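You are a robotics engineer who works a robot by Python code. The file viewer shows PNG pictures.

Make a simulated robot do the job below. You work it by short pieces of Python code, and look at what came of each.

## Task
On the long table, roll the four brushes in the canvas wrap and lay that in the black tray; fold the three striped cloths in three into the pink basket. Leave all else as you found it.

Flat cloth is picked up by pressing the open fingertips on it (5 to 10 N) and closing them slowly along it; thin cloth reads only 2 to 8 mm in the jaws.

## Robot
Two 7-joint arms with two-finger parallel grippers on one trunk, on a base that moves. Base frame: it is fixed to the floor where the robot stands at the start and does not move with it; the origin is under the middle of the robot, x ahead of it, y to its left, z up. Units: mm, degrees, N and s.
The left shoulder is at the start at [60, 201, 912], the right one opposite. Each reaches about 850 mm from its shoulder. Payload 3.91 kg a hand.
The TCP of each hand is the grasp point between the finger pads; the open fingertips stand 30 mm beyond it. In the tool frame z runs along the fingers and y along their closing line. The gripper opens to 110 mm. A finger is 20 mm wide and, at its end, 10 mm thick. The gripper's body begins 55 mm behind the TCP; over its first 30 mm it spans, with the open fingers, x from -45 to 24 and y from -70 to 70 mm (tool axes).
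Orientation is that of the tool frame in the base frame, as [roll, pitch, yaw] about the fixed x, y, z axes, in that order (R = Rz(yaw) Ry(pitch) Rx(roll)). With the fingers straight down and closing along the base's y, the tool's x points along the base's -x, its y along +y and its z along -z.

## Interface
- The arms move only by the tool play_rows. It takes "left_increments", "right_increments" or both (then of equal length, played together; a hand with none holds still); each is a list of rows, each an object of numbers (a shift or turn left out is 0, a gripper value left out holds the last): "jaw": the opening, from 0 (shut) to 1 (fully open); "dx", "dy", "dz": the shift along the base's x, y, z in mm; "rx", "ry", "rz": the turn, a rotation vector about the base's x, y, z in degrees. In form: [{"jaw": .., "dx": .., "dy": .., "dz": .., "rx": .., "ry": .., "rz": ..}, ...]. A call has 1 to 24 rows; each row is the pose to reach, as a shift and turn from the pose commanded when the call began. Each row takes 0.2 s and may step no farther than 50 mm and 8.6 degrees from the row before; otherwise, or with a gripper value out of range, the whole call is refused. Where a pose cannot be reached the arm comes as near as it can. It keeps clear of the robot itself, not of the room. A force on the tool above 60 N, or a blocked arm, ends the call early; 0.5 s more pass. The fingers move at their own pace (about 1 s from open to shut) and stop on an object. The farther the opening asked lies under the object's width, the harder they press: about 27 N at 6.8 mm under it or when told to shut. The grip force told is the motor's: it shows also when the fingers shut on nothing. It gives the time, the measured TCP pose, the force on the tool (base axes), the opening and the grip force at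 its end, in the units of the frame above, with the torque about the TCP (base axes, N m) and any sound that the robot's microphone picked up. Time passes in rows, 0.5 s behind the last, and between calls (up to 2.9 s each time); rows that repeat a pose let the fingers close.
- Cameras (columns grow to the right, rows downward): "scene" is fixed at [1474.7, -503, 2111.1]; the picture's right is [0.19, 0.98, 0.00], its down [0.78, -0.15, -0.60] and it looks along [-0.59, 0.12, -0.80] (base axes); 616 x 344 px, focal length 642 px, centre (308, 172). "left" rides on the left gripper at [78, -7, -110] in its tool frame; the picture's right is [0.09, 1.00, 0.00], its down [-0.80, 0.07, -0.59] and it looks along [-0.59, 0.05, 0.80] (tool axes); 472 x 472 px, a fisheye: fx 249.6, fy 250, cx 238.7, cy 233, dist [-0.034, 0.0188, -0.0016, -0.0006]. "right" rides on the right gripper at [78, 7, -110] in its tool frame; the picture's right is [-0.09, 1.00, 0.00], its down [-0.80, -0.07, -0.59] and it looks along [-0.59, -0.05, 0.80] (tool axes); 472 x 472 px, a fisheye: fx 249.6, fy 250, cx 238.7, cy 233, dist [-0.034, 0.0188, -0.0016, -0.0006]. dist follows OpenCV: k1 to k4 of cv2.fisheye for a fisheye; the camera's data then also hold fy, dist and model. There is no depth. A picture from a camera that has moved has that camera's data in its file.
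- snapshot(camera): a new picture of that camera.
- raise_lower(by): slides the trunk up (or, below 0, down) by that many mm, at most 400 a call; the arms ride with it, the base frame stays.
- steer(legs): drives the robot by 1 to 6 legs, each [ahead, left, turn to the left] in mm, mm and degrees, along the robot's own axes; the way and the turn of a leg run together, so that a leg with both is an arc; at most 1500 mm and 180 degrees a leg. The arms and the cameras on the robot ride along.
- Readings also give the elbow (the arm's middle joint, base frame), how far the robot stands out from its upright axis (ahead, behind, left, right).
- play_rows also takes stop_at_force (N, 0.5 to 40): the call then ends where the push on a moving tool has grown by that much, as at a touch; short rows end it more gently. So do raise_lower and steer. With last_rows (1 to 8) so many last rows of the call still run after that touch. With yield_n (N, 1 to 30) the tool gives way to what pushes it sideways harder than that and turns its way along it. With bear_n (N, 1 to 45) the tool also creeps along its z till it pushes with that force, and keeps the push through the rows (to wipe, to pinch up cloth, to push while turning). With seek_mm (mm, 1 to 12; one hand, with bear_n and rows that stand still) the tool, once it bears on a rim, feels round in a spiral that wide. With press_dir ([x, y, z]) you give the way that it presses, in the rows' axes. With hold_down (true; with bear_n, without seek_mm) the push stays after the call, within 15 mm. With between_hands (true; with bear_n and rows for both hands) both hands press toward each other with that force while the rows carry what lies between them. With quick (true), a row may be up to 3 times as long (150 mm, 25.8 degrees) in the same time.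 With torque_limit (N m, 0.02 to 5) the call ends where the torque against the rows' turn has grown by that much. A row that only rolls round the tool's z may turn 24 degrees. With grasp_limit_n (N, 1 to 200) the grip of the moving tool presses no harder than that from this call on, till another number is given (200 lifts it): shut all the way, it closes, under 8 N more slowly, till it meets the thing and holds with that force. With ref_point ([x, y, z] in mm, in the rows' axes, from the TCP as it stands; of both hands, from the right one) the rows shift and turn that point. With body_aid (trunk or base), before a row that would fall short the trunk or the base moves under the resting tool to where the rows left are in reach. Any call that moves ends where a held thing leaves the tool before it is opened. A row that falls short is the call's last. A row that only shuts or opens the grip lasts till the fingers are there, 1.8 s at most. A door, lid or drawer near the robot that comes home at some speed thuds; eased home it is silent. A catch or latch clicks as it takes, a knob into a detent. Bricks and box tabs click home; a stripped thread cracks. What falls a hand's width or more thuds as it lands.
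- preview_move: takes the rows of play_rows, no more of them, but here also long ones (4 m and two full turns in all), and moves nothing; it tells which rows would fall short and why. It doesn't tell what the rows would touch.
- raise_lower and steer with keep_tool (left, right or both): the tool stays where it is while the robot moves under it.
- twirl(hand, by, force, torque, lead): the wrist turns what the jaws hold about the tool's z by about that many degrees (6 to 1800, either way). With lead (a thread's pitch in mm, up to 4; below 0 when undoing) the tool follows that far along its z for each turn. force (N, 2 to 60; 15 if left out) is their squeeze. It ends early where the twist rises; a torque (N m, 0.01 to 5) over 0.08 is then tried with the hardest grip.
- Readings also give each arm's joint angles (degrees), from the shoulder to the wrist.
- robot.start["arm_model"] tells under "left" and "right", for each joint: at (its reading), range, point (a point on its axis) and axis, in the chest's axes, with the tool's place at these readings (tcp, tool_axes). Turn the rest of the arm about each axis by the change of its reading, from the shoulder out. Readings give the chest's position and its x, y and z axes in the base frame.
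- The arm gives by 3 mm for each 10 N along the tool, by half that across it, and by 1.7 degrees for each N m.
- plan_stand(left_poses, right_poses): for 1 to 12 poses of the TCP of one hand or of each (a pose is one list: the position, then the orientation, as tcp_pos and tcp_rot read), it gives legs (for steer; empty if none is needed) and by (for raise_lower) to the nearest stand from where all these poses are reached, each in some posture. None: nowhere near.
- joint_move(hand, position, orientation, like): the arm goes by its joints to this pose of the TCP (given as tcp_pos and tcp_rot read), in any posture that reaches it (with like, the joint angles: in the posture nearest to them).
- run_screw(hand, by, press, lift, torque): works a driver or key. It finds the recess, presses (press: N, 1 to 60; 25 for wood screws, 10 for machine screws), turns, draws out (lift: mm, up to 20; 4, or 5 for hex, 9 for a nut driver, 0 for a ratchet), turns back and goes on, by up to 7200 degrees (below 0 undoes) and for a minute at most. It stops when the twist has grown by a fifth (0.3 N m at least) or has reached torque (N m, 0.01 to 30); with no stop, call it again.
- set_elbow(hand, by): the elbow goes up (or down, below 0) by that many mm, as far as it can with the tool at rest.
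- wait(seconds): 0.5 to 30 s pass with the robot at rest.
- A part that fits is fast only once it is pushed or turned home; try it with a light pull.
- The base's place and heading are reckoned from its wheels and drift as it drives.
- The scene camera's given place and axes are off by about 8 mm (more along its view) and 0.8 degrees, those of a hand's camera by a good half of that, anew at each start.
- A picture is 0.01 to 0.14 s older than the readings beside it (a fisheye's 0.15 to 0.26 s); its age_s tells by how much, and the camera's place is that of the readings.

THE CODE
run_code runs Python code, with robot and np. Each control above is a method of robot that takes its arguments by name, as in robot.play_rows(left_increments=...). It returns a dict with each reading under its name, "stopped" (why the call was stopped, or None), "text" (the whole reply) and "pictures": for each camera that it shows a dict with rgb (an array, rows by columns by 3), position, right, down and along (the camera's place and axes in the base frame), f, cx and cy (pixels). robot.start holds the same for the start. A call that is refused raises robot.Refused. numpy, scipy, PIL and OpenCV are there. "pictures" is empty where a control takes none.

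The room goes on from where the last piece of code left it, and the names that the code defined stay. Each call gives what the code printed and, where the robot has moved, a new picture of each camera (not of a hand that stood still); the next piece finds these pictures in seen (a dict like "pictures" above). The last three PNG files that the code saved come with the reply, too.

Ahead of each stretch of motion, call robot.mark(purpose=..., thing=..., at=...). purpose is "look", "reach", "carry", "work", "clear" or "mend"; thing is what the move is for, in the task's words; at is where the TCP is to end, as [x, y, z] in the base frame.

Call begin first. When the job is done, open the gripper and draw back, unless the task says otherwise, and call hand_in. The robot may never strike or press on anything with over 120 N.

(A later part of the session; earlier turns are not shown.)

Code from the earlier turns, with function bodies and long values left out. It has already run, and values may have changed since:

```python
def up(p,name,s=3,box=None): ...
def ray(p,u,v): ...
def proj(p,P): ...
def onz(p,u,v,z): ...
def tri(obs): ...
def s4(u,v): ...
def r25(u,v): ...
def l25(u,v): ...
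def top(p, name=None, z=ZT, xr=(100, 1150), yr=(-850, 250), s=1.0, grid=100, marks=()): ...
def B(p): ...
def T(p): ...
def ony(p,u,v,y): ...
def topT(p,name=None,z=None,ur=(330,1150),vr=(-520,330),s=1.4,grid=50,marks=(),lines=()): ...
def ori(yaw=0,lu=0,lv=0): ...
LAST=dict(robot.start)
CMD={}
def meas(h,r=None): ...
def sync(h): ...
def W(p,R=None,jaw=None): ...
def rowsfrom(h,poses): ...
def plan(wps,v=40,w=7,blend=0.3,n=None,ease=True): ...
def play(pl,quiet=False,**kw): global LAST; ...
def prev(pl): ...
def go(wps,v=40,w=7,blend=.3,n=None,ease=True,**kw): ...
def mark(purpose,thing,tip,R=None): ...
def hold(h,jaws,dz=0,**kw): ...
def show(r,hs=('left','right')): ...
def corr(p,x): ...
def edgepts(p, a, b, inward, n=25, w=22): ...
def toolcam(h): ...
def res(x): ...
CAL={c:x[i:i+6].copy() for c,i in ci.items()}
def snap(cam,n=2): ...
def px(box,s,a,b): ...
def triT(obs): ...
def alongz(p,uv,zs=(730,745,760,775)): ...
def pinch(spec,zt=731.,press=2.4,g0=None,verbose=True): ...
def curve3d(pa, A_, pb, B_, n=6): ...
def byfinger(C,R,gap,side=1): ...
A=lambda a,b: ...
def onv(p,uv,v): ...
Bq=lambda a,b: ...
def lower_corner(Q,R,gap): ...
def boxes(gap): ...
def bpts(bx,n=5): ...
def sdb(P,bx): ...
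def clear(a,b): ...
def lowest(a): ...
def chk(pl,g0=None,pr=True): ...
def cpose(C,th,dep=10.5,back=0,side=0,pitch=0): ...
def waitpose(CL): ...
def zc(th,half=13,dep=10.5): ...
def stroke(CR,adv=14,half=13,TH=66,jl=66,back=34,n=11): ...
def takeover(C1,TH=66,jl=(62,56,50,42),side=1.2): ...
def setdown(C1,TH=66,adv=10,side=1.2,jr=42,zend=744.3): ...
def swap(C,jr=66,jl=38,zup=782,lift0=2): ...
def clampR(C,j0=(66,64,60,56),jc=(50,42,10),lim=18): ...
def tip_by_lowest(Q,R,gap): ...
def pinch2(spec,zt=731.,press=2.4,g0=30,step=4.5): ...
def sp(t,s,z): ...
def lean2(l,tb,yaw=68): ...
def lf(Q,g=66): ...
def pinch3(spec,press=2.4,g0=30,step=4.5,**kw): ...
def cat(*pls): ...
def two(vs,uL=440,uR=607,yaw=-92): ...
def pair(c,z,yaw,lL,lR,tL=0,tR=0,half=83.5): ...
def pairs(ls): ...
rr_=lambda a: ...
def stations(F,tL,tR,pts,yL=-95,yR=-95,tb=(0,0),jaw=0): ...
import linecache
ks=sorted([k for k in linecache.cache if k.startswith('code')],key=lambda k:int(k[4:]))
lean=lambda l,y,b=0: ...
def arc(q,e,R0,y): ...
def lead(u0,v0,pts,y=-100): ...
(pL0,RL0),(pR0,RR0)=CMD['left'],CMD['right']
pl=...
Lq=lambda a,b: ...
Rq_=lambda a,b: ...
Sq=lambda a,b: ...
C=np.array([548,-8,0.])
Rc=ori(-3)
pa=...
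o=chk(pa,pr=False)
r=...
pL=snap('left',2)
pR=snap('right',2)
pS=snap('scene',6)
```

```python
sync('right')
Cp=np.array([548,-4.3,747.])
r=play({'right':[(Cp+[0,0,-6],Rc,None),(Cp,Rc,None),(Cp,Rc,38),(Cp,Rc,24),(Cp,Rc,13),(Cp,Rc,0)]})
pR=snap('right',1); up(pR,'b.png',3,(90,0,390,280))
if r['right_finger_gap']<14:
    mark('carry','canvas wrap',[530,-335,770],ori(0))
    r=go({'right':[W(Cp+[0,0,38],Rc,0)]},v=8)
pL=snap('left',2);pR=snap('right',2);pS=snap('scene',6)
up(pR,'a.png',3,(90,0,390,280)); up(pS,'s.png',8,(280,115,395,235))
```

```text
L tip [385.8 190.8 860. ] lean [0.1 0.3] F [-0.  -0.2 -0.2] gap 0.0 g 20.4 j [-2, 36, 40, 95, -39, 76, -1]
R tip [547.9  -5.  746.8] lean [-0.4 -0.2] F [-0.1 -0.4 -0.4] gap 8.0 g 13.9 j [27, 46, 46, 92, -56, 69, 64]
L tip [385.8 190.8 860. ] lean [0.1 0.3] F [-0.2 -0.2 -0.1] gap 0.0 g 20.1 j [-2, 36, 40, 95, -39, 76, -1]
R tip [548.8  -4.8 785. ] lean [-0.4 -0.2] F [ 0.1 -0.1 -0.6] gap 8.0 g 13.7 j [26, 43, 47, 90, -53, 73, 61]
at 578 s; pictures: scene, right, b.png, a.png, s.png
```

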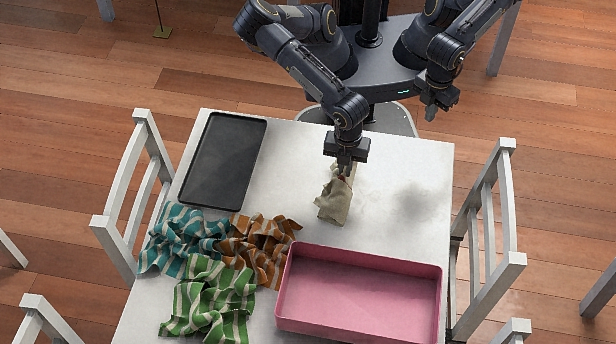

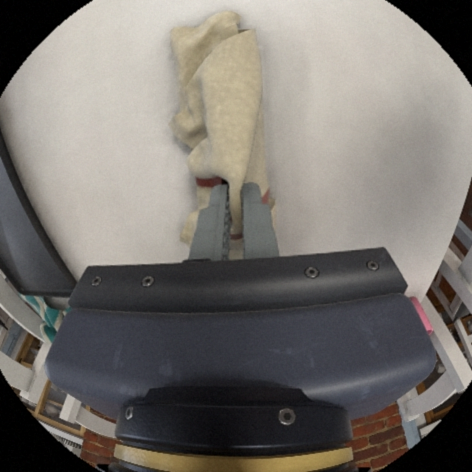

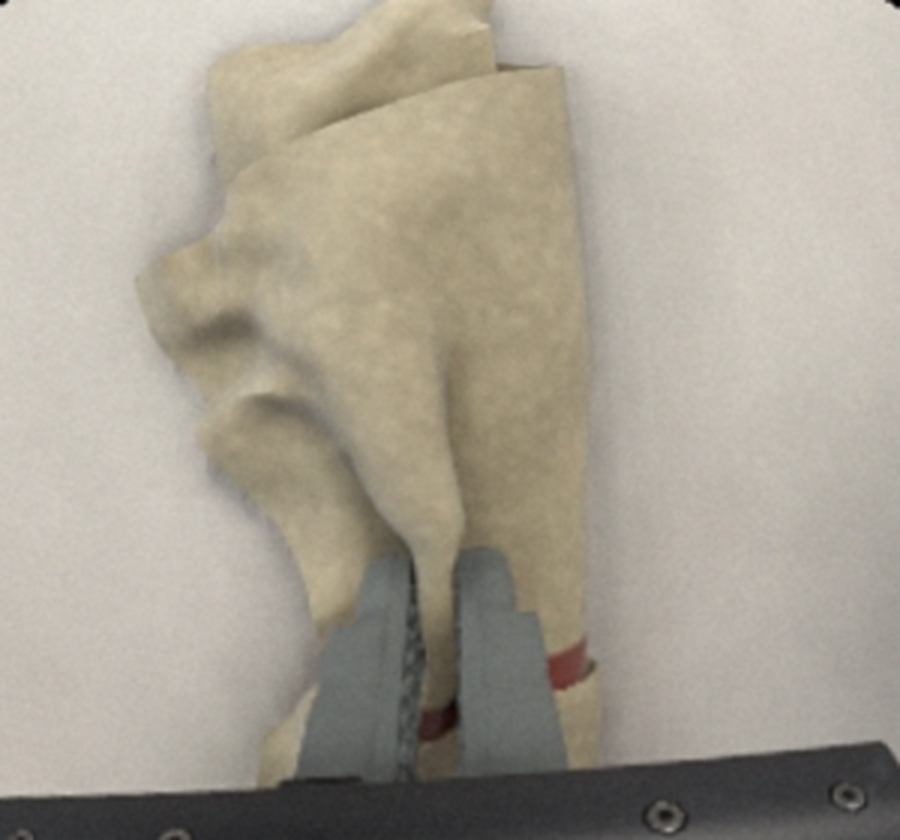

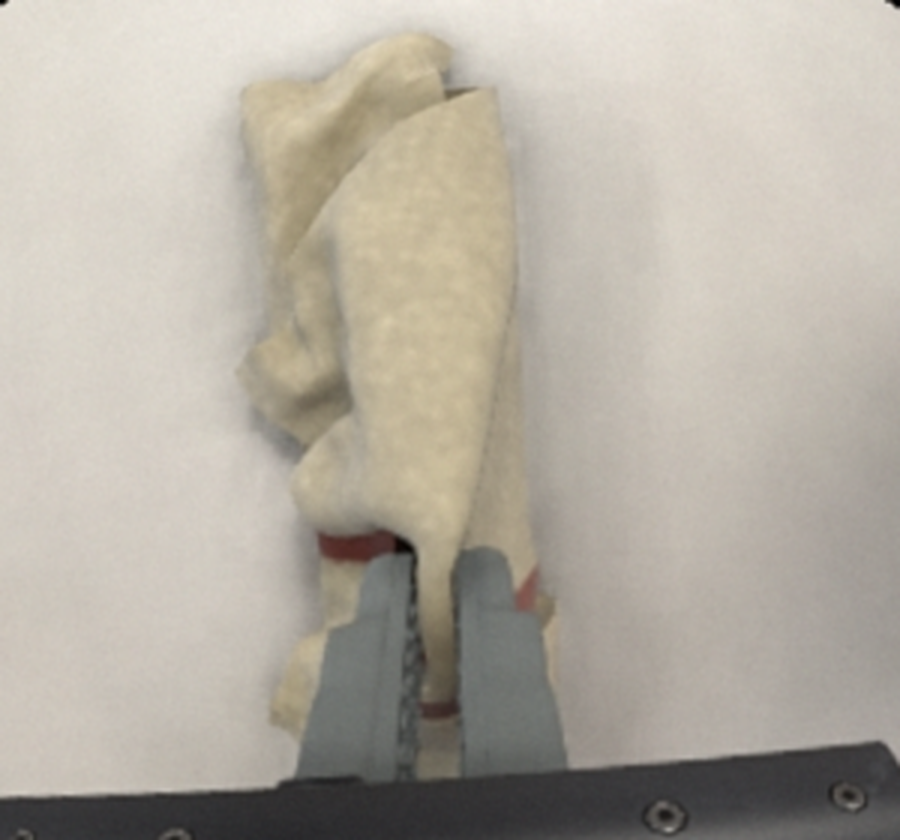

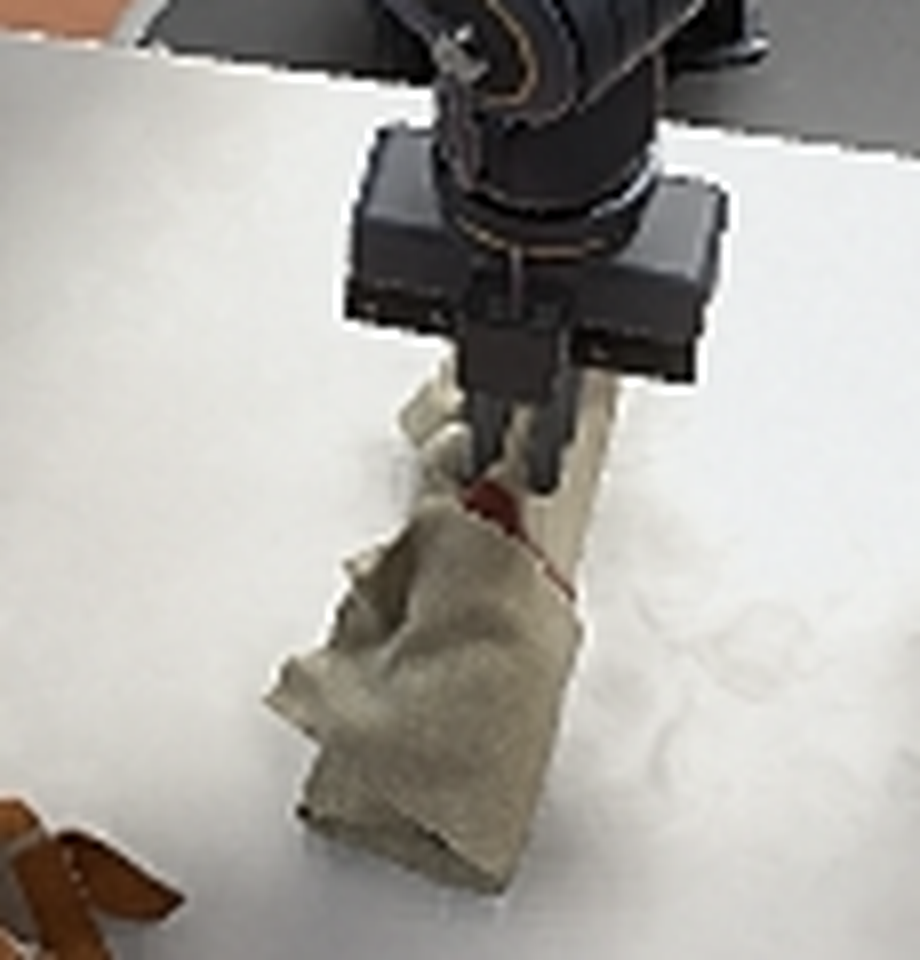

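```python
sync('right')
mark('mend','canvas wrap',[548,-8,732],Rc)
r=go({'right':[W([548,-10,768],Rc,0),W([548,-19,752],Rc,0)]},v=12,quiet=True)
r=play({'right':[(np.array([548,-24,751.]),Rc,18),(np.array([548,-31,751.]),Rc,32)]},quiet=True)
r=go({'right':[W([548,-31,768],Rc,34),W([548,-8,772],Rc,78)]},v=14,blend=.2)
pR=snap('right',2);pS=snap('scene',6)
up(pR,'a.png',3,(90,0,390,280)); up(pS,'s.png',8,(280,115,395,235))
```

```text
L tip [385.8 190.8 860. ] lean [0.1 0.3] F [-0.1 -0.3 -0.1] gap 0.0 g 20.4 j [-2, 36, 40, 95, -39, 76, -1]
R tip [547.7  -8.2 772. ] lean [0.3 0.4] F [ 0.  -0.6 -0.3] gap 78.4 g 0.1 j [26, 44, 46, 91, -54, 72, 61]
at 582 s; pictures: scene, right, a.png, s.png
```

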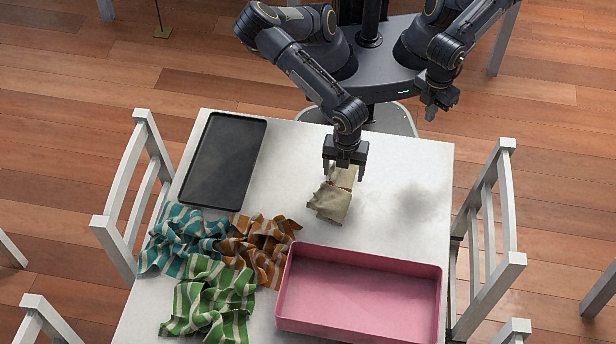

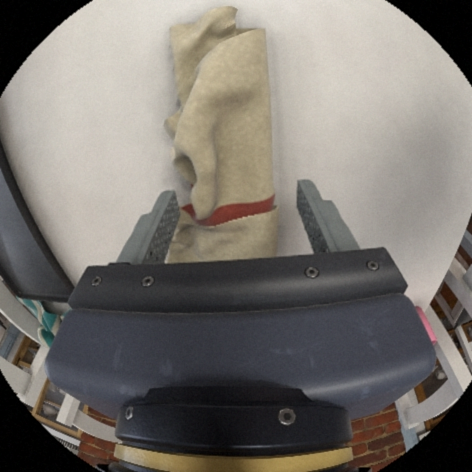

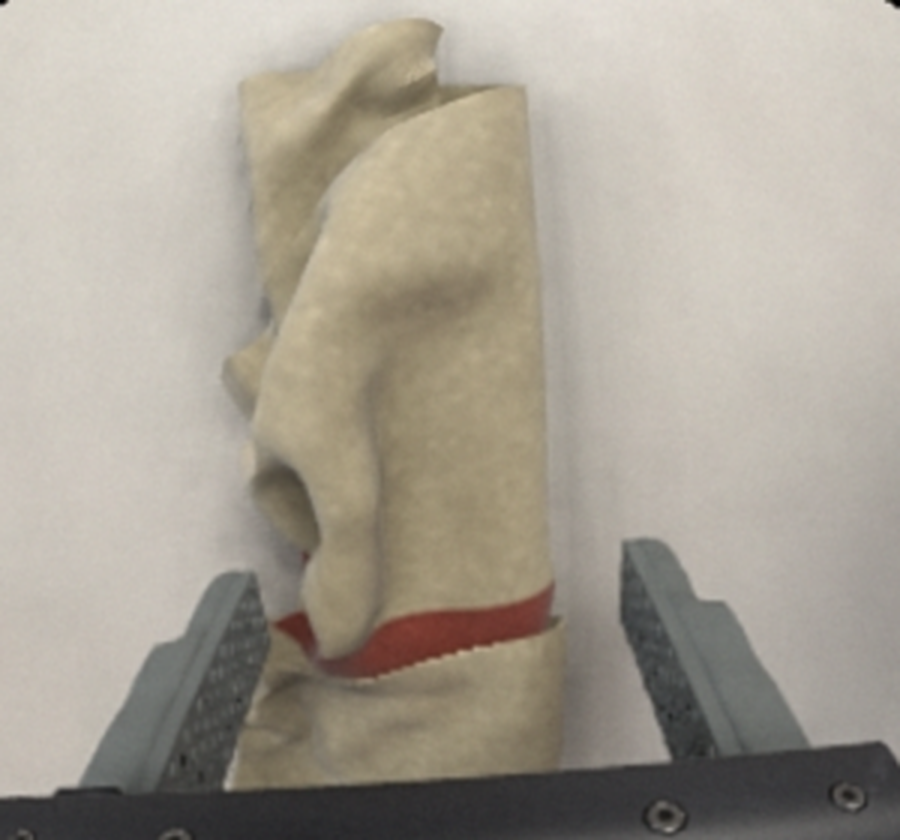

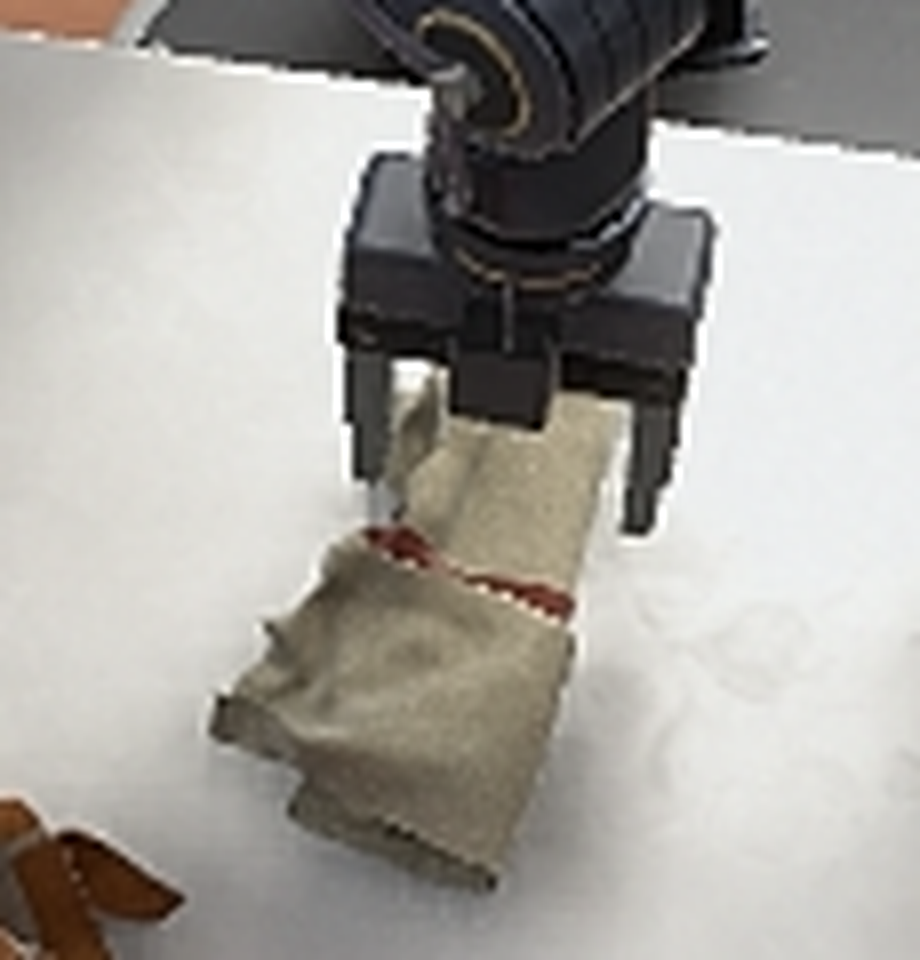

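```python
pR=snap('right',3); pL=snap('left',3); pS=snap('scene',3)
up(pR,'r.png',2); up(pL,'l.png',2); up(pS,'s.png',2)
show(LAST)
```

```text
L tip [385.8 190.8 860. ] lean [0.1 0.3] F [-0.1 -0.3 -0.1] gap 0.0 g 20.4 j [-2, 36, 40, 95, -39, 76, -1]
R tip [547.7  -8.2 772. ] lean [0.3 0.4] F [ 0.  -0.6 -0.3] gap 78.4 g 0.1 j [26, 44, 46, 91, -54, 72, 61]
at 582 s; pictures: r.png, l.png, s.png
```

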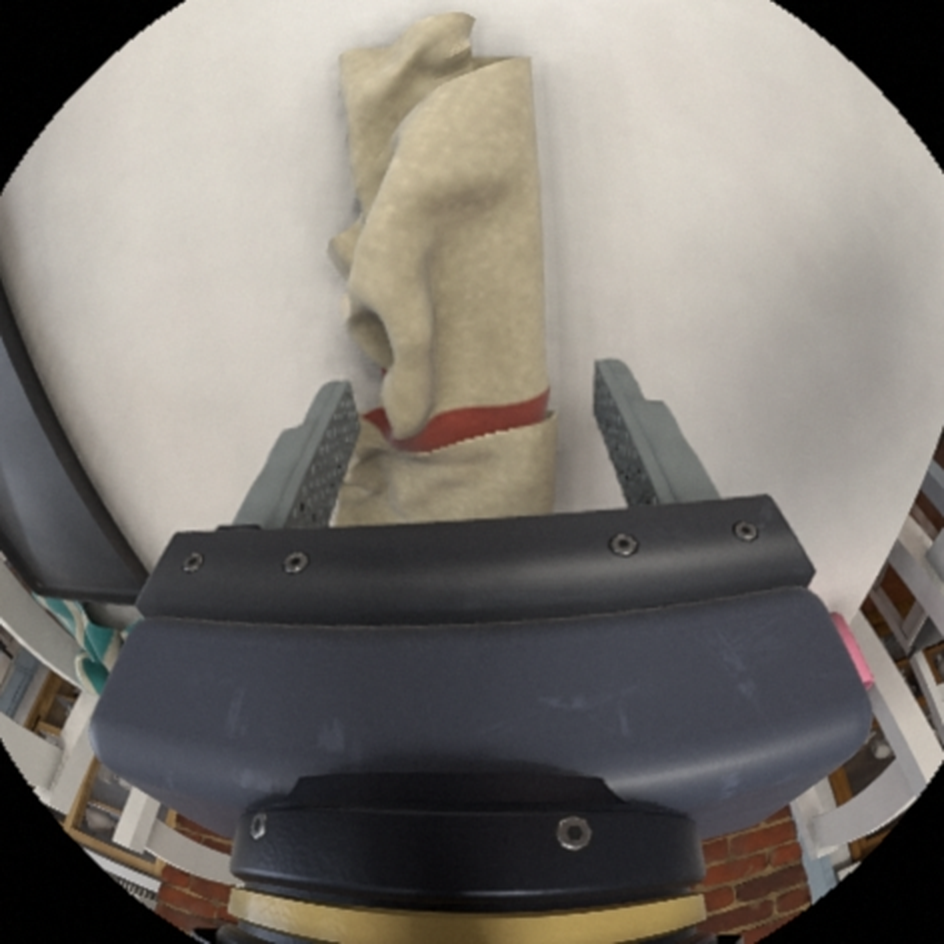

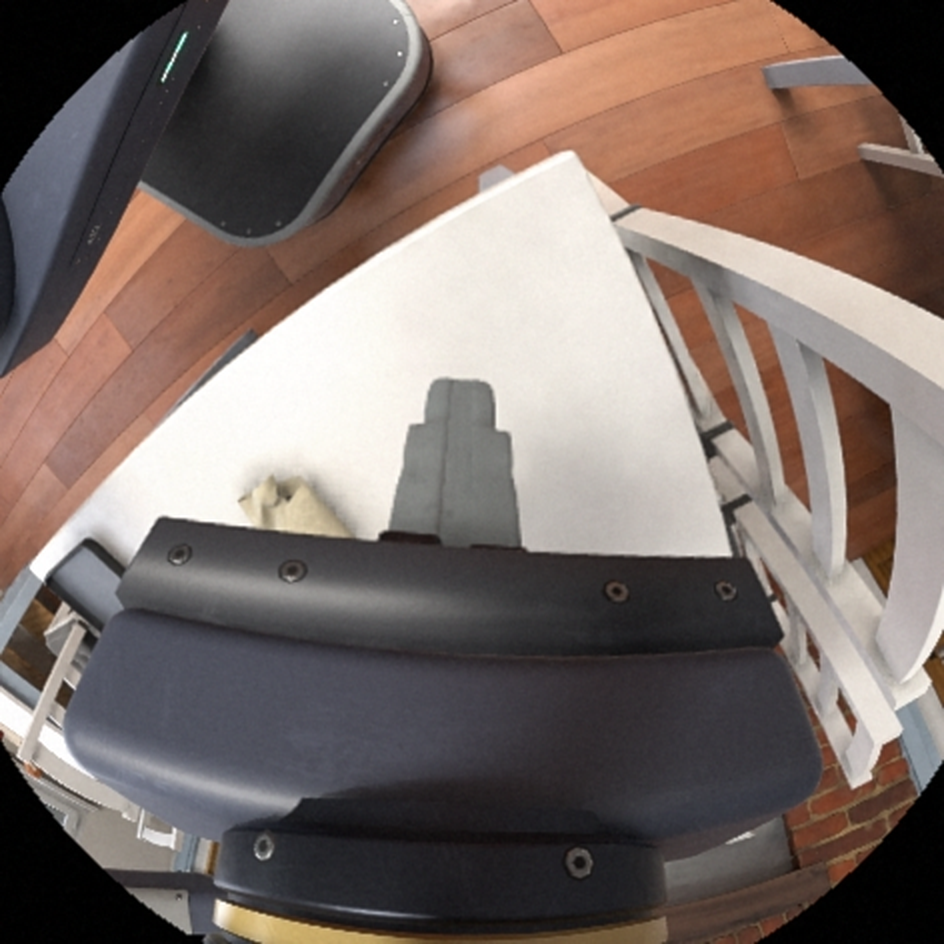

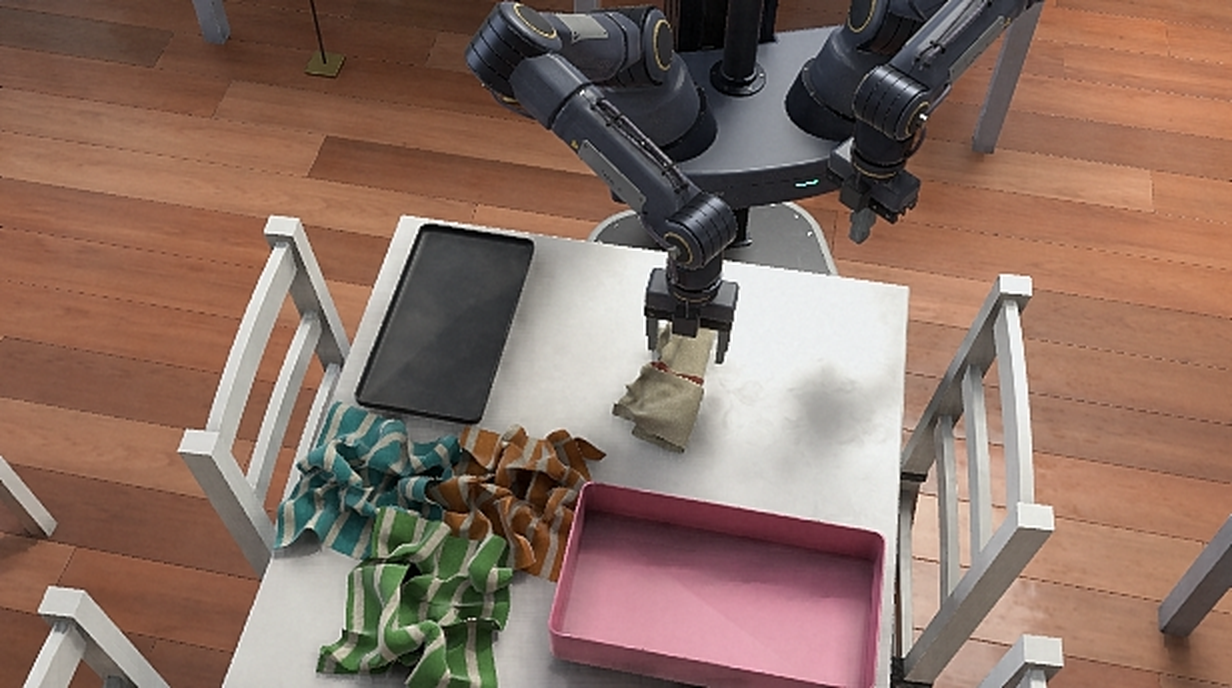

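```python
topT(pR,'a.png',z=746,ur=(400,620),vr=(-110,80),s=4,grid=20)
topT(pS,'b.png',z=742,ur=(400,720),vr=(-130,90),s=3,grid=20)
up(pS,'c.png',8,(290,140,380,240))
```

```text
at 582 s; pictures: a.png, b.png, c.png
```

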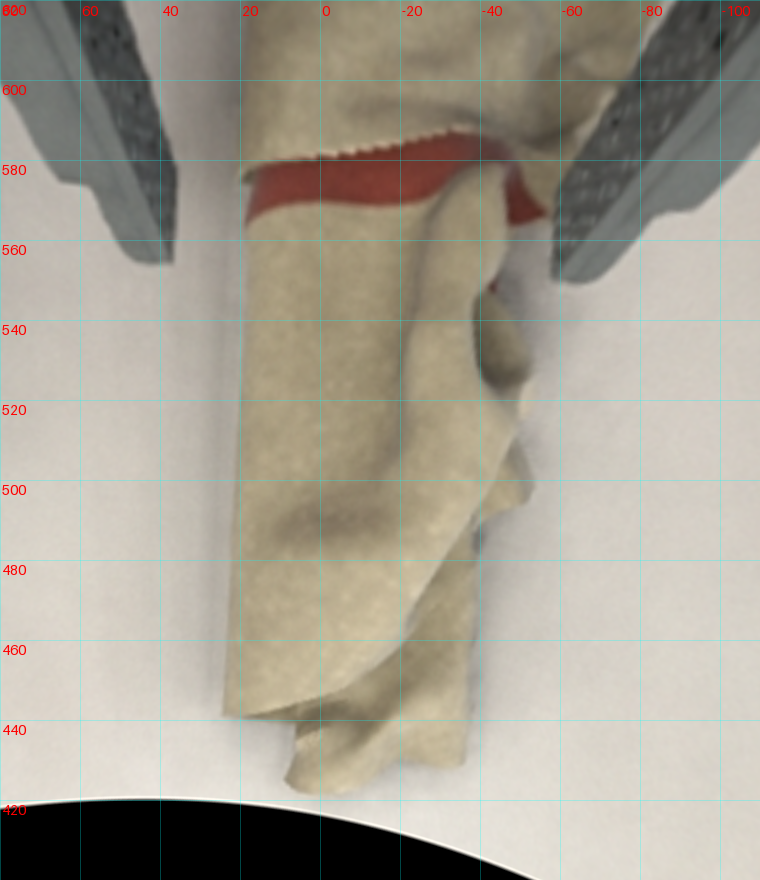

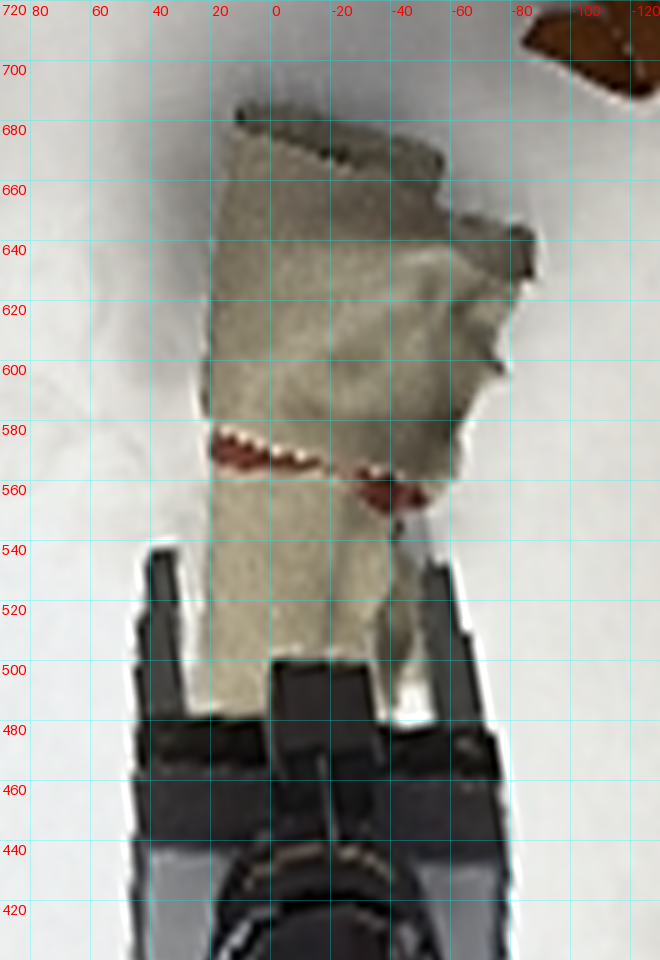

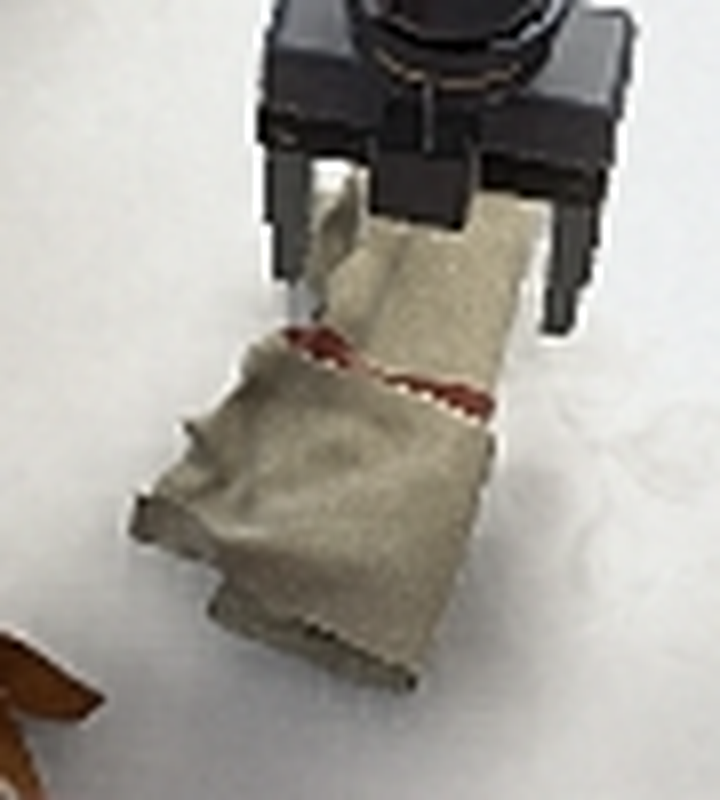

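```python
Rc=ori(-3)
mark('work','canvas wrap',(548,-8,732.5),Rc)
pl=plan({'right':[W((546,30,764),Rc,78),W((545,33,751),Rc,78),W((545,10,750),Rc,78),W((546,-9,749.5),Rc,78),W((547,-10,742),Rc,78),W((548,-8,733),Rc,78)]},v=11,blend=.3)
print(len(pl['right'])); o=chk(pl)
r=play(pl)
pR=snap('right',2); up(pR,'r.png',2)
pS=snap('scene',3); up(pS,'c.png',8,(290,140,380,240))
```

```text
12
clear [119, 110, 101, 94, 93, 98, 107, 116, 125, 132, 135, 136] 
 lowL [860, 860, 860, 860, 860, 860, 860, 860, 860, 860, 860, 860] 
 lowR [771, 769, 766, 763, 756, 751, 750, 750, 749, 744, 737, 733]
L tip [385.8 190.8 860.1] lean [0.1 0.3] F [-0.2 -0.2 -0.2] gap 0.0 g 20.1 j [-2, 36, 40, 95, -39, 76, -1]
R tip [547.4  -8.  732.8] lean [0.3 0.4] F [-0.2 -0.9  0.3] gap 78.4 g 0.6 j [27, 48, 45, 92, -58, 68, 63]
at 585 s; pictures: scene, right, r.png, c.png
```

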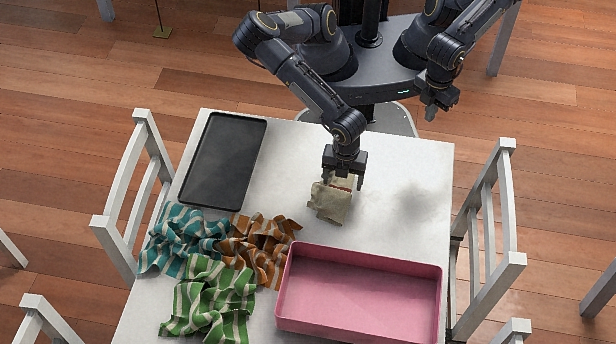

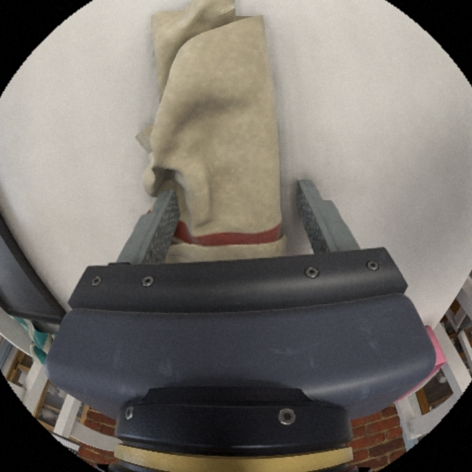

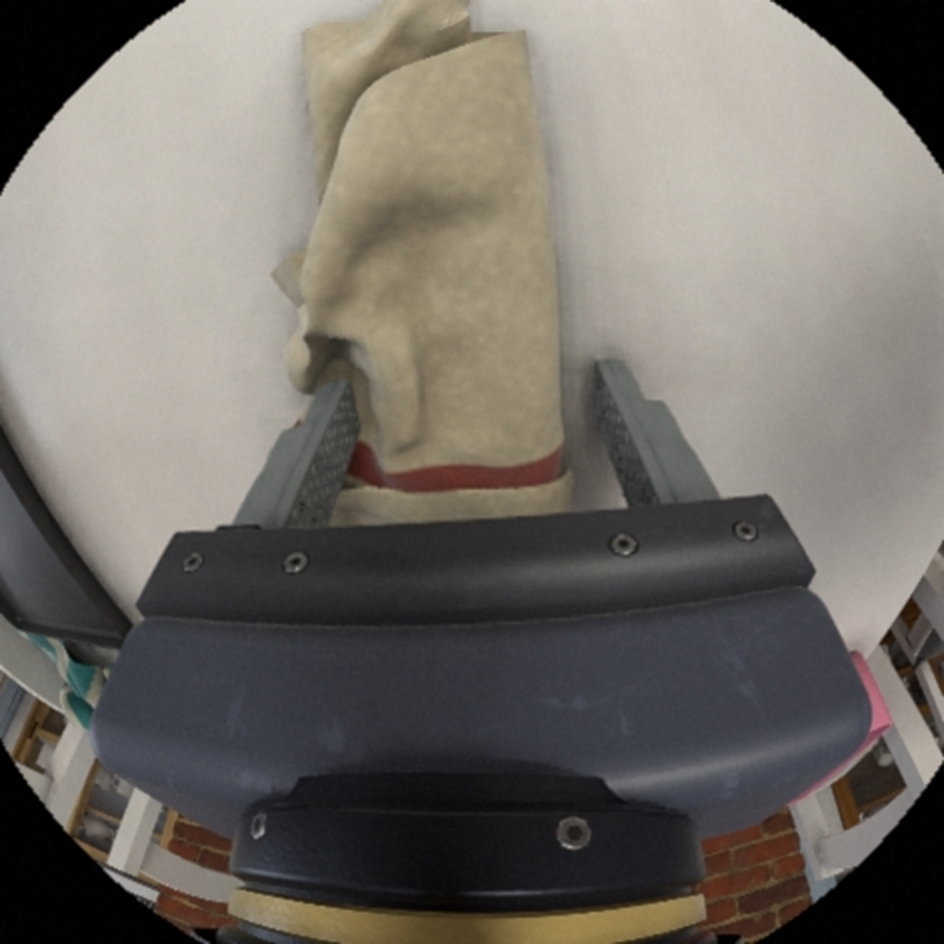

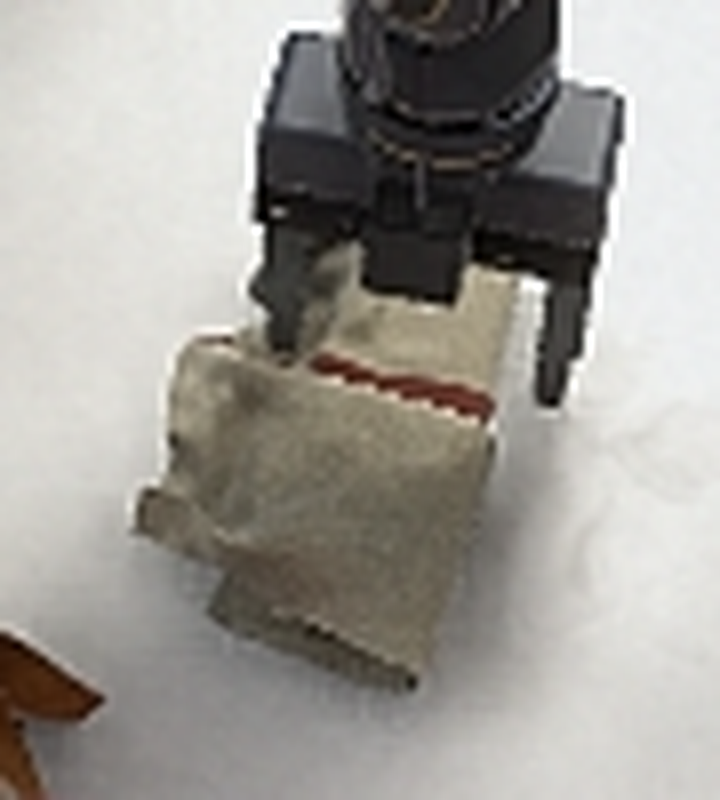

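```python
mark('reach','canvas wrap with the four brushes',(548,-6,732.5),Rc)
pl={'right':[(np.array([548,-6,732.5]),Rc,0)]}
r=play(pl,grasp_limit_n=15)
pR=snap('right',1); up(pR,'r.png',2)
pS=snap('scene',2); up(pS,'c.png',8,(290,140,380,240))
```

```text
L tip [385.8 190.9 860. ] lean [0.1 0.3] F [-0.2 -0.2 -0.1] gap 0.0 g 20.0 j [-2, 36, 40, 95, -39, 76, -1]
R tip [547.2  -6.2 732.4] lean [0.2 0.3] F [-1.1 -0.2  5.4] gap 55.7 g 4.6 j [27, 48, 45, 92, -58, 68, 63]
at 587 s; pictures: scene, right, r.png, c.png
```

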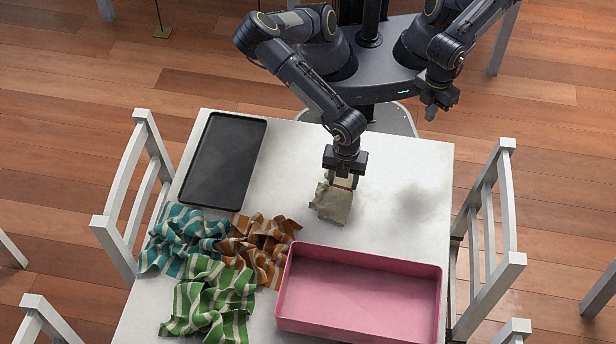

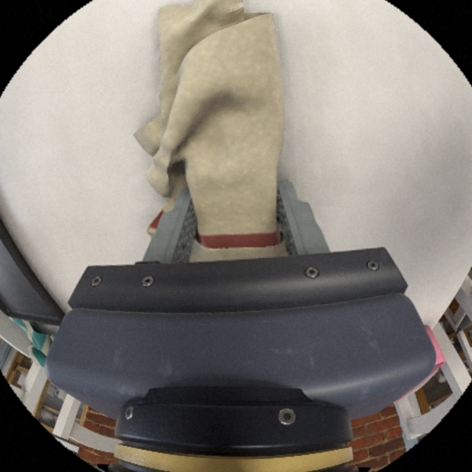

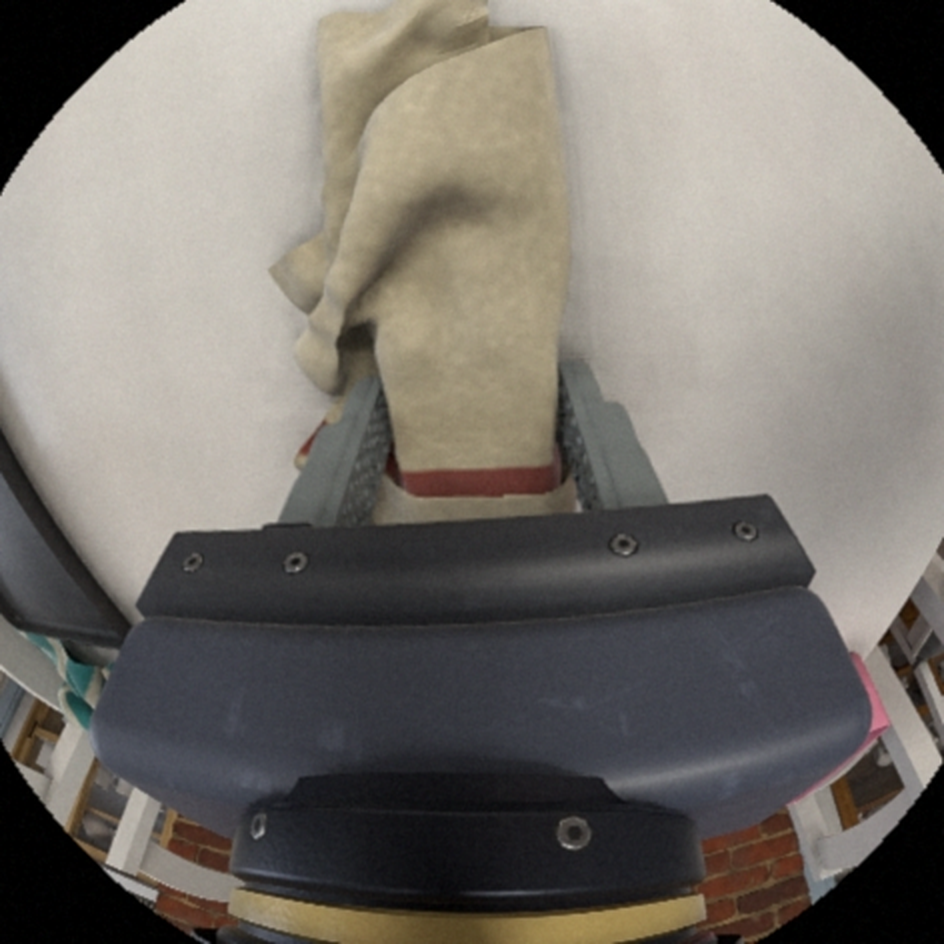

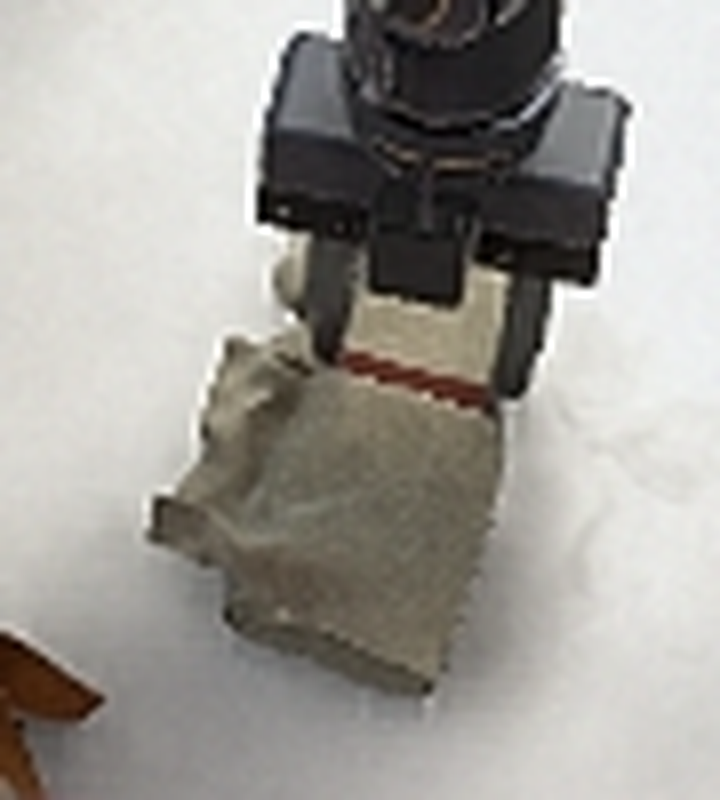

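```python
r=robot.snapshot(camera='right'); print(r['text'][:1500]); 
pR=corr(r['pictures']['right'],CAL['right']); up(pR,'r.png',2)
```

```text
taken
at 587 s; pictures: r.png
```

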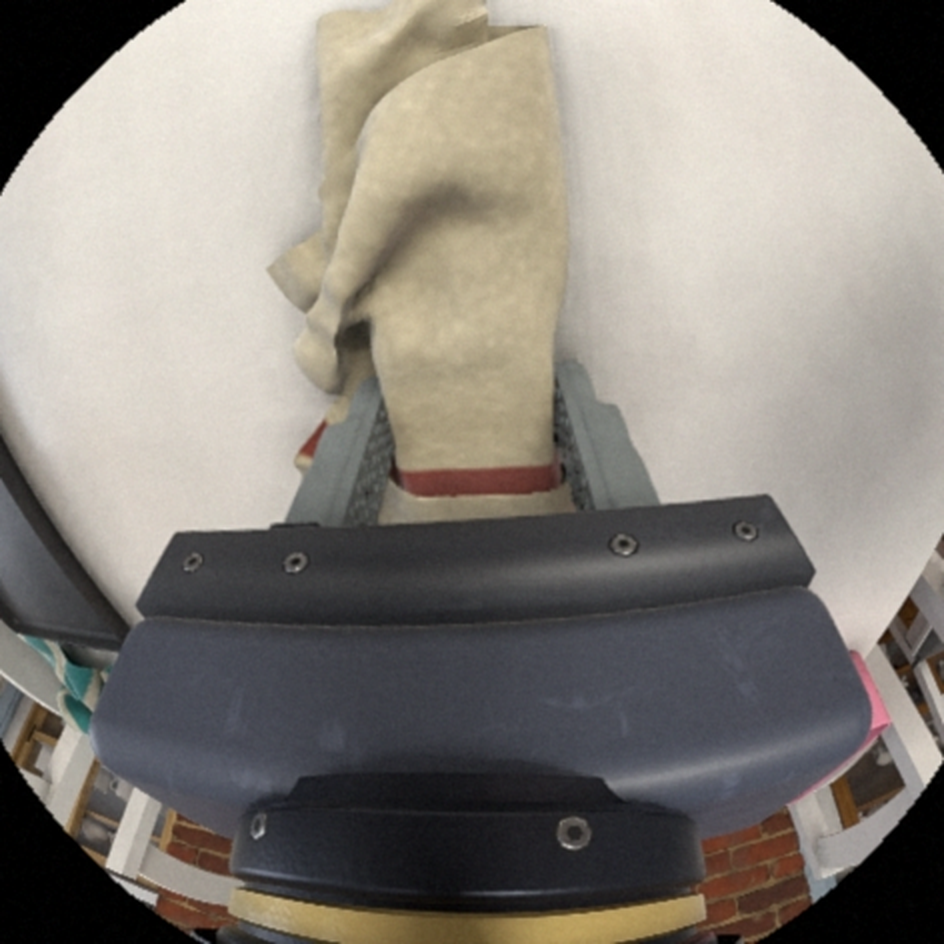

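```python
pl={'right':[(np.array([548,-6,733.3]),Rc,None),(np.array([548,-6,733.5]),Rc,None)]}
r=play(pl)
pR=snap('right',1); up(pR,'r.png',2)
```

```text
L tip [385.8 190.8 859.9] lean [0.1 0.3] F [-0.1 -0.1  0. ] gap 0.0 g 20.3 j [-2, 36, 40, 95, -39, 76, -1]
R tip [547.2  -6.1 732.8] lean [0.2 0.2] F [ 0.4 -0.5  0. ] gap 50.6 g 12.9 j [27, 48, 45, 92, -57, 68, 63]
at 587 s; pictures: scene, r.png
```

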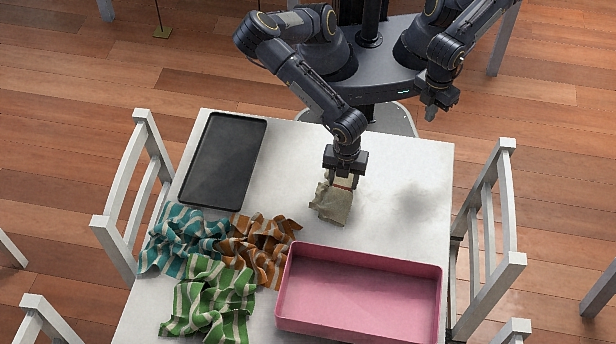

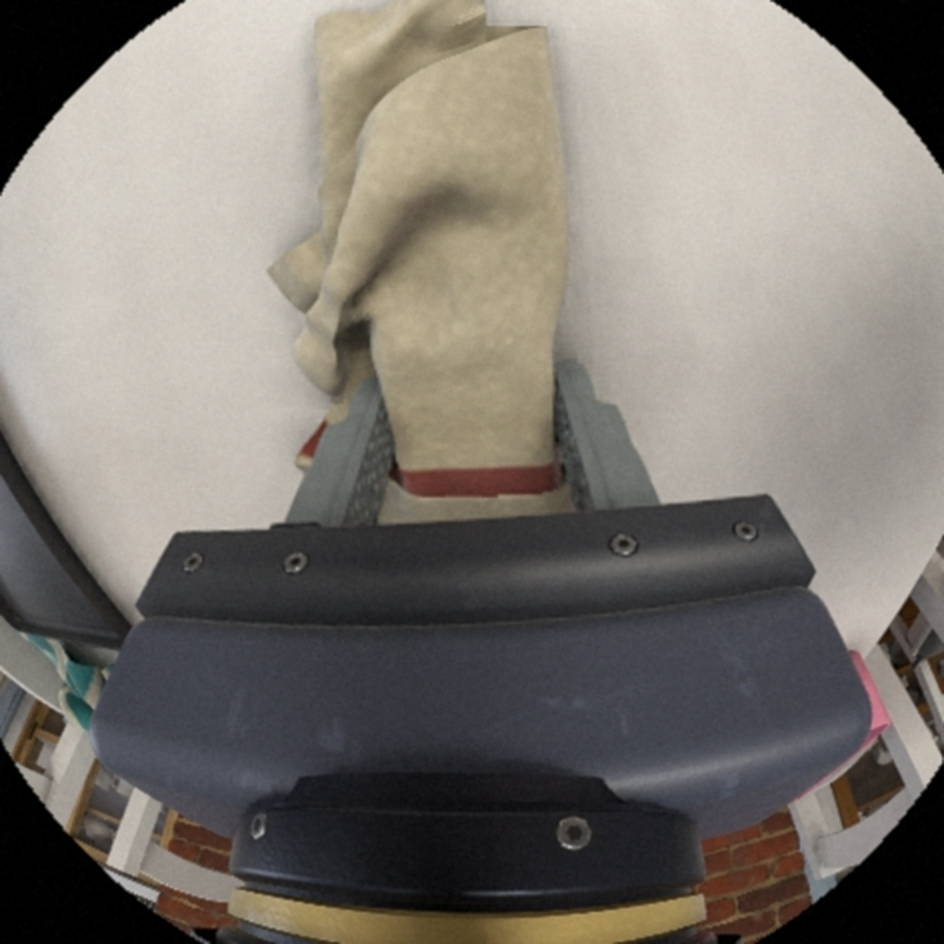

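```python
mark('carry','canvas wrap with the four brushes',(530,-335,736.5),Rc)
pl=plan({'right':[W((547,-6,738),Rc),W((544,-9,748),Rc)]},v=5,n=4)
r=play(pl)
gap1=r['right_finger_gap']; print(gap1, r['right_grasp_force'], r['right_force'], r['right_torque'] if 'right_torque' in r else '')
pR=snap('right',1); up(pR,'r.png',2)
pS=snap('scene',1); up(pS,'c.png',8,(290,140,380,240))
```

```text
L tip [385.8 190.8 860. ] lean [0.1 0.3] F [-0.1 -0.1  0. ] gap 0.0 g 20.0 j [-2, 36, 40, 95, -39, 76, -1]
R tip [543.9  -9.4 747.5] lean [0.2 0.2] F [ 0.4 -0.2 -1. ] gap 50.6 g 13.0 j [27, 46, 45, 93, -56, 69, 63]
50.6 13.0 [0.3, -0.3, -1.0]
at 588 s; pictures: scene, right, r.png, c.png
```

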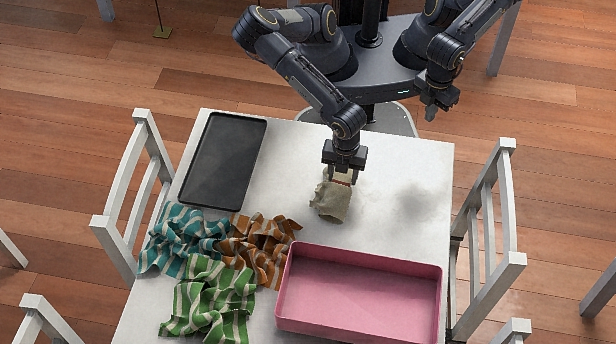

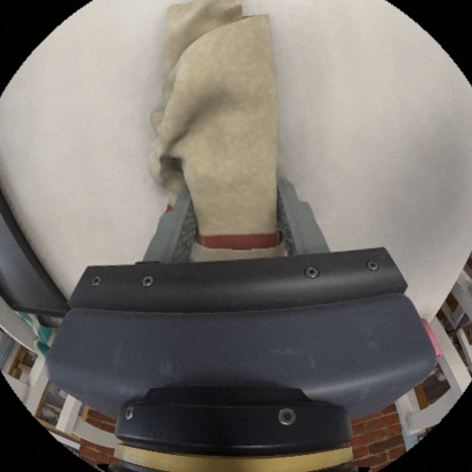

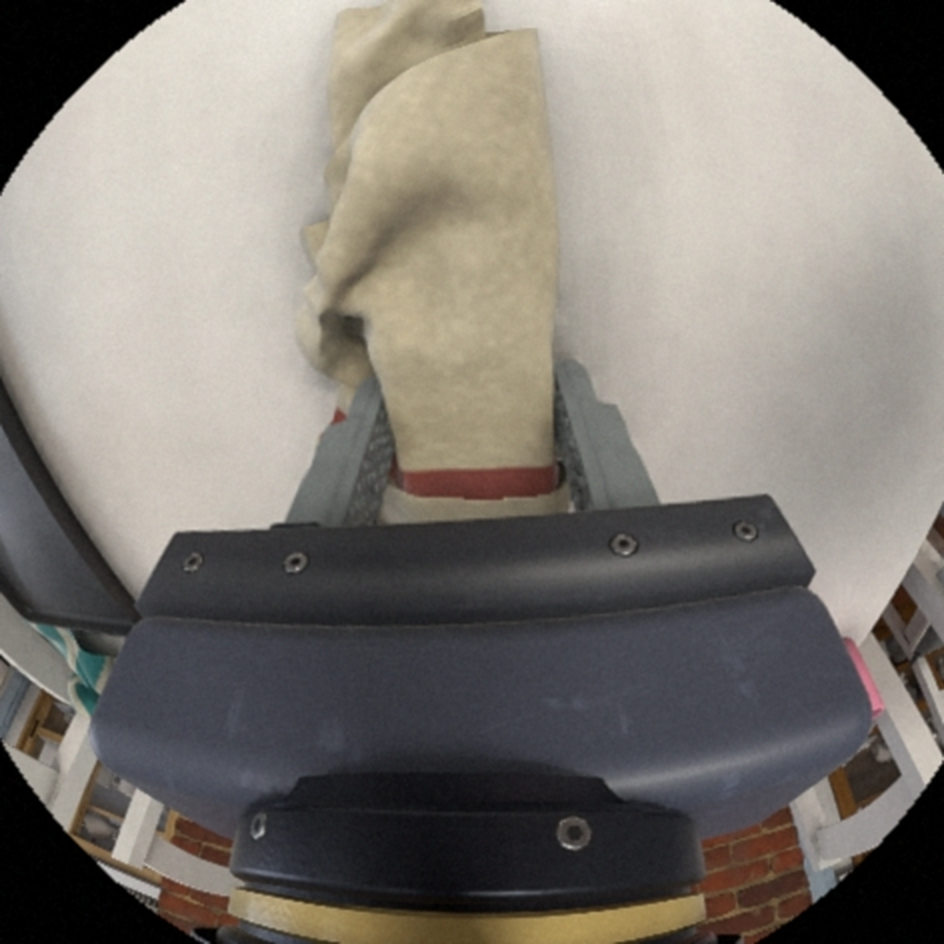

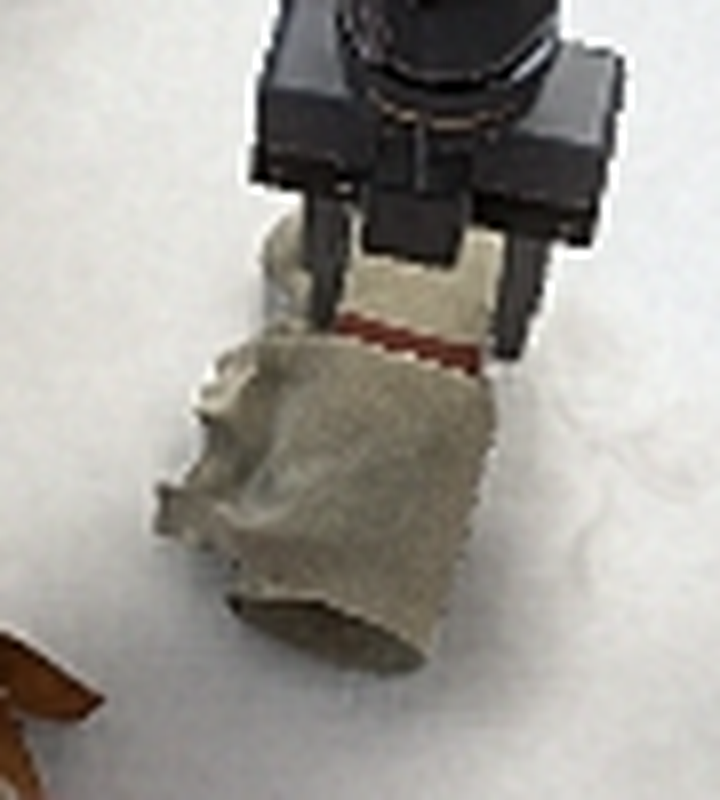

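```python
Rl=ori(-1,0,-12); R1=ori(-1)
pl=plan({'right':[W((533,-40,772),Rc),W((527,-150,780),Rc),W((528,-255,780),ori(-2,0,-6)),W((530,-295,762),Rl),W((530,-322,748),Rl),W((530,-338,739),ori(-1,0,-3)),W((530,-339,736.6),R1)]},v=20,w=3,blend=.5)
print(len(pl['right'])); o=chk(pl)
r=prev(pl)
if 'every row' in r['text']:
    r=play(pl)
    pR=snap('right',1); up(pR,'r.png',2)
    pS=snap('scene',2); up(pS,'c.png',6,(160,95,290,225))
```

```text
23
clear [133, 142, 155, 171, 188, 206, 224, 242, 262, 284, 303, 322, 342, 362, 384, 406, 424, 437, 439, 438, 436, 434, 432] 
 lowL [860, 860, 860, 860, 860, 860, 860, 860, 860, 860, 860, 860, 860, 860, 860, 860, 860, 860, 860, 860, 860, 860, 860] 
 lowR [754, 765, 771, 774, 775, 777, 778, 779, 779, 779, 778, 778, 777, 774, 766, 757, 748, 742, 739, 738, 737, 737, 737]
preview 23 rows: every row is in reach
L tip [386.  190.3 859.9] lean [0.2 0.2] F [-0.1 -0.1 -0.1] gap 0.0 g 20.5 j [-2, 36, 40, 95, -39, 75, -1]
R tip [ 530.  -313.8  751.3] lean [ -0.  -11.6] F [ 0.3 -0.5 -0.1] gap 25.3 g 0.0 j [82, 34, 57, 93, -38, 63, 5]
  | stopped in row 18 (right hand): the held thing left the tool; the commanded pose is now the measured one
at 594 s; pictures: scene, right, r.png, c.png
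```

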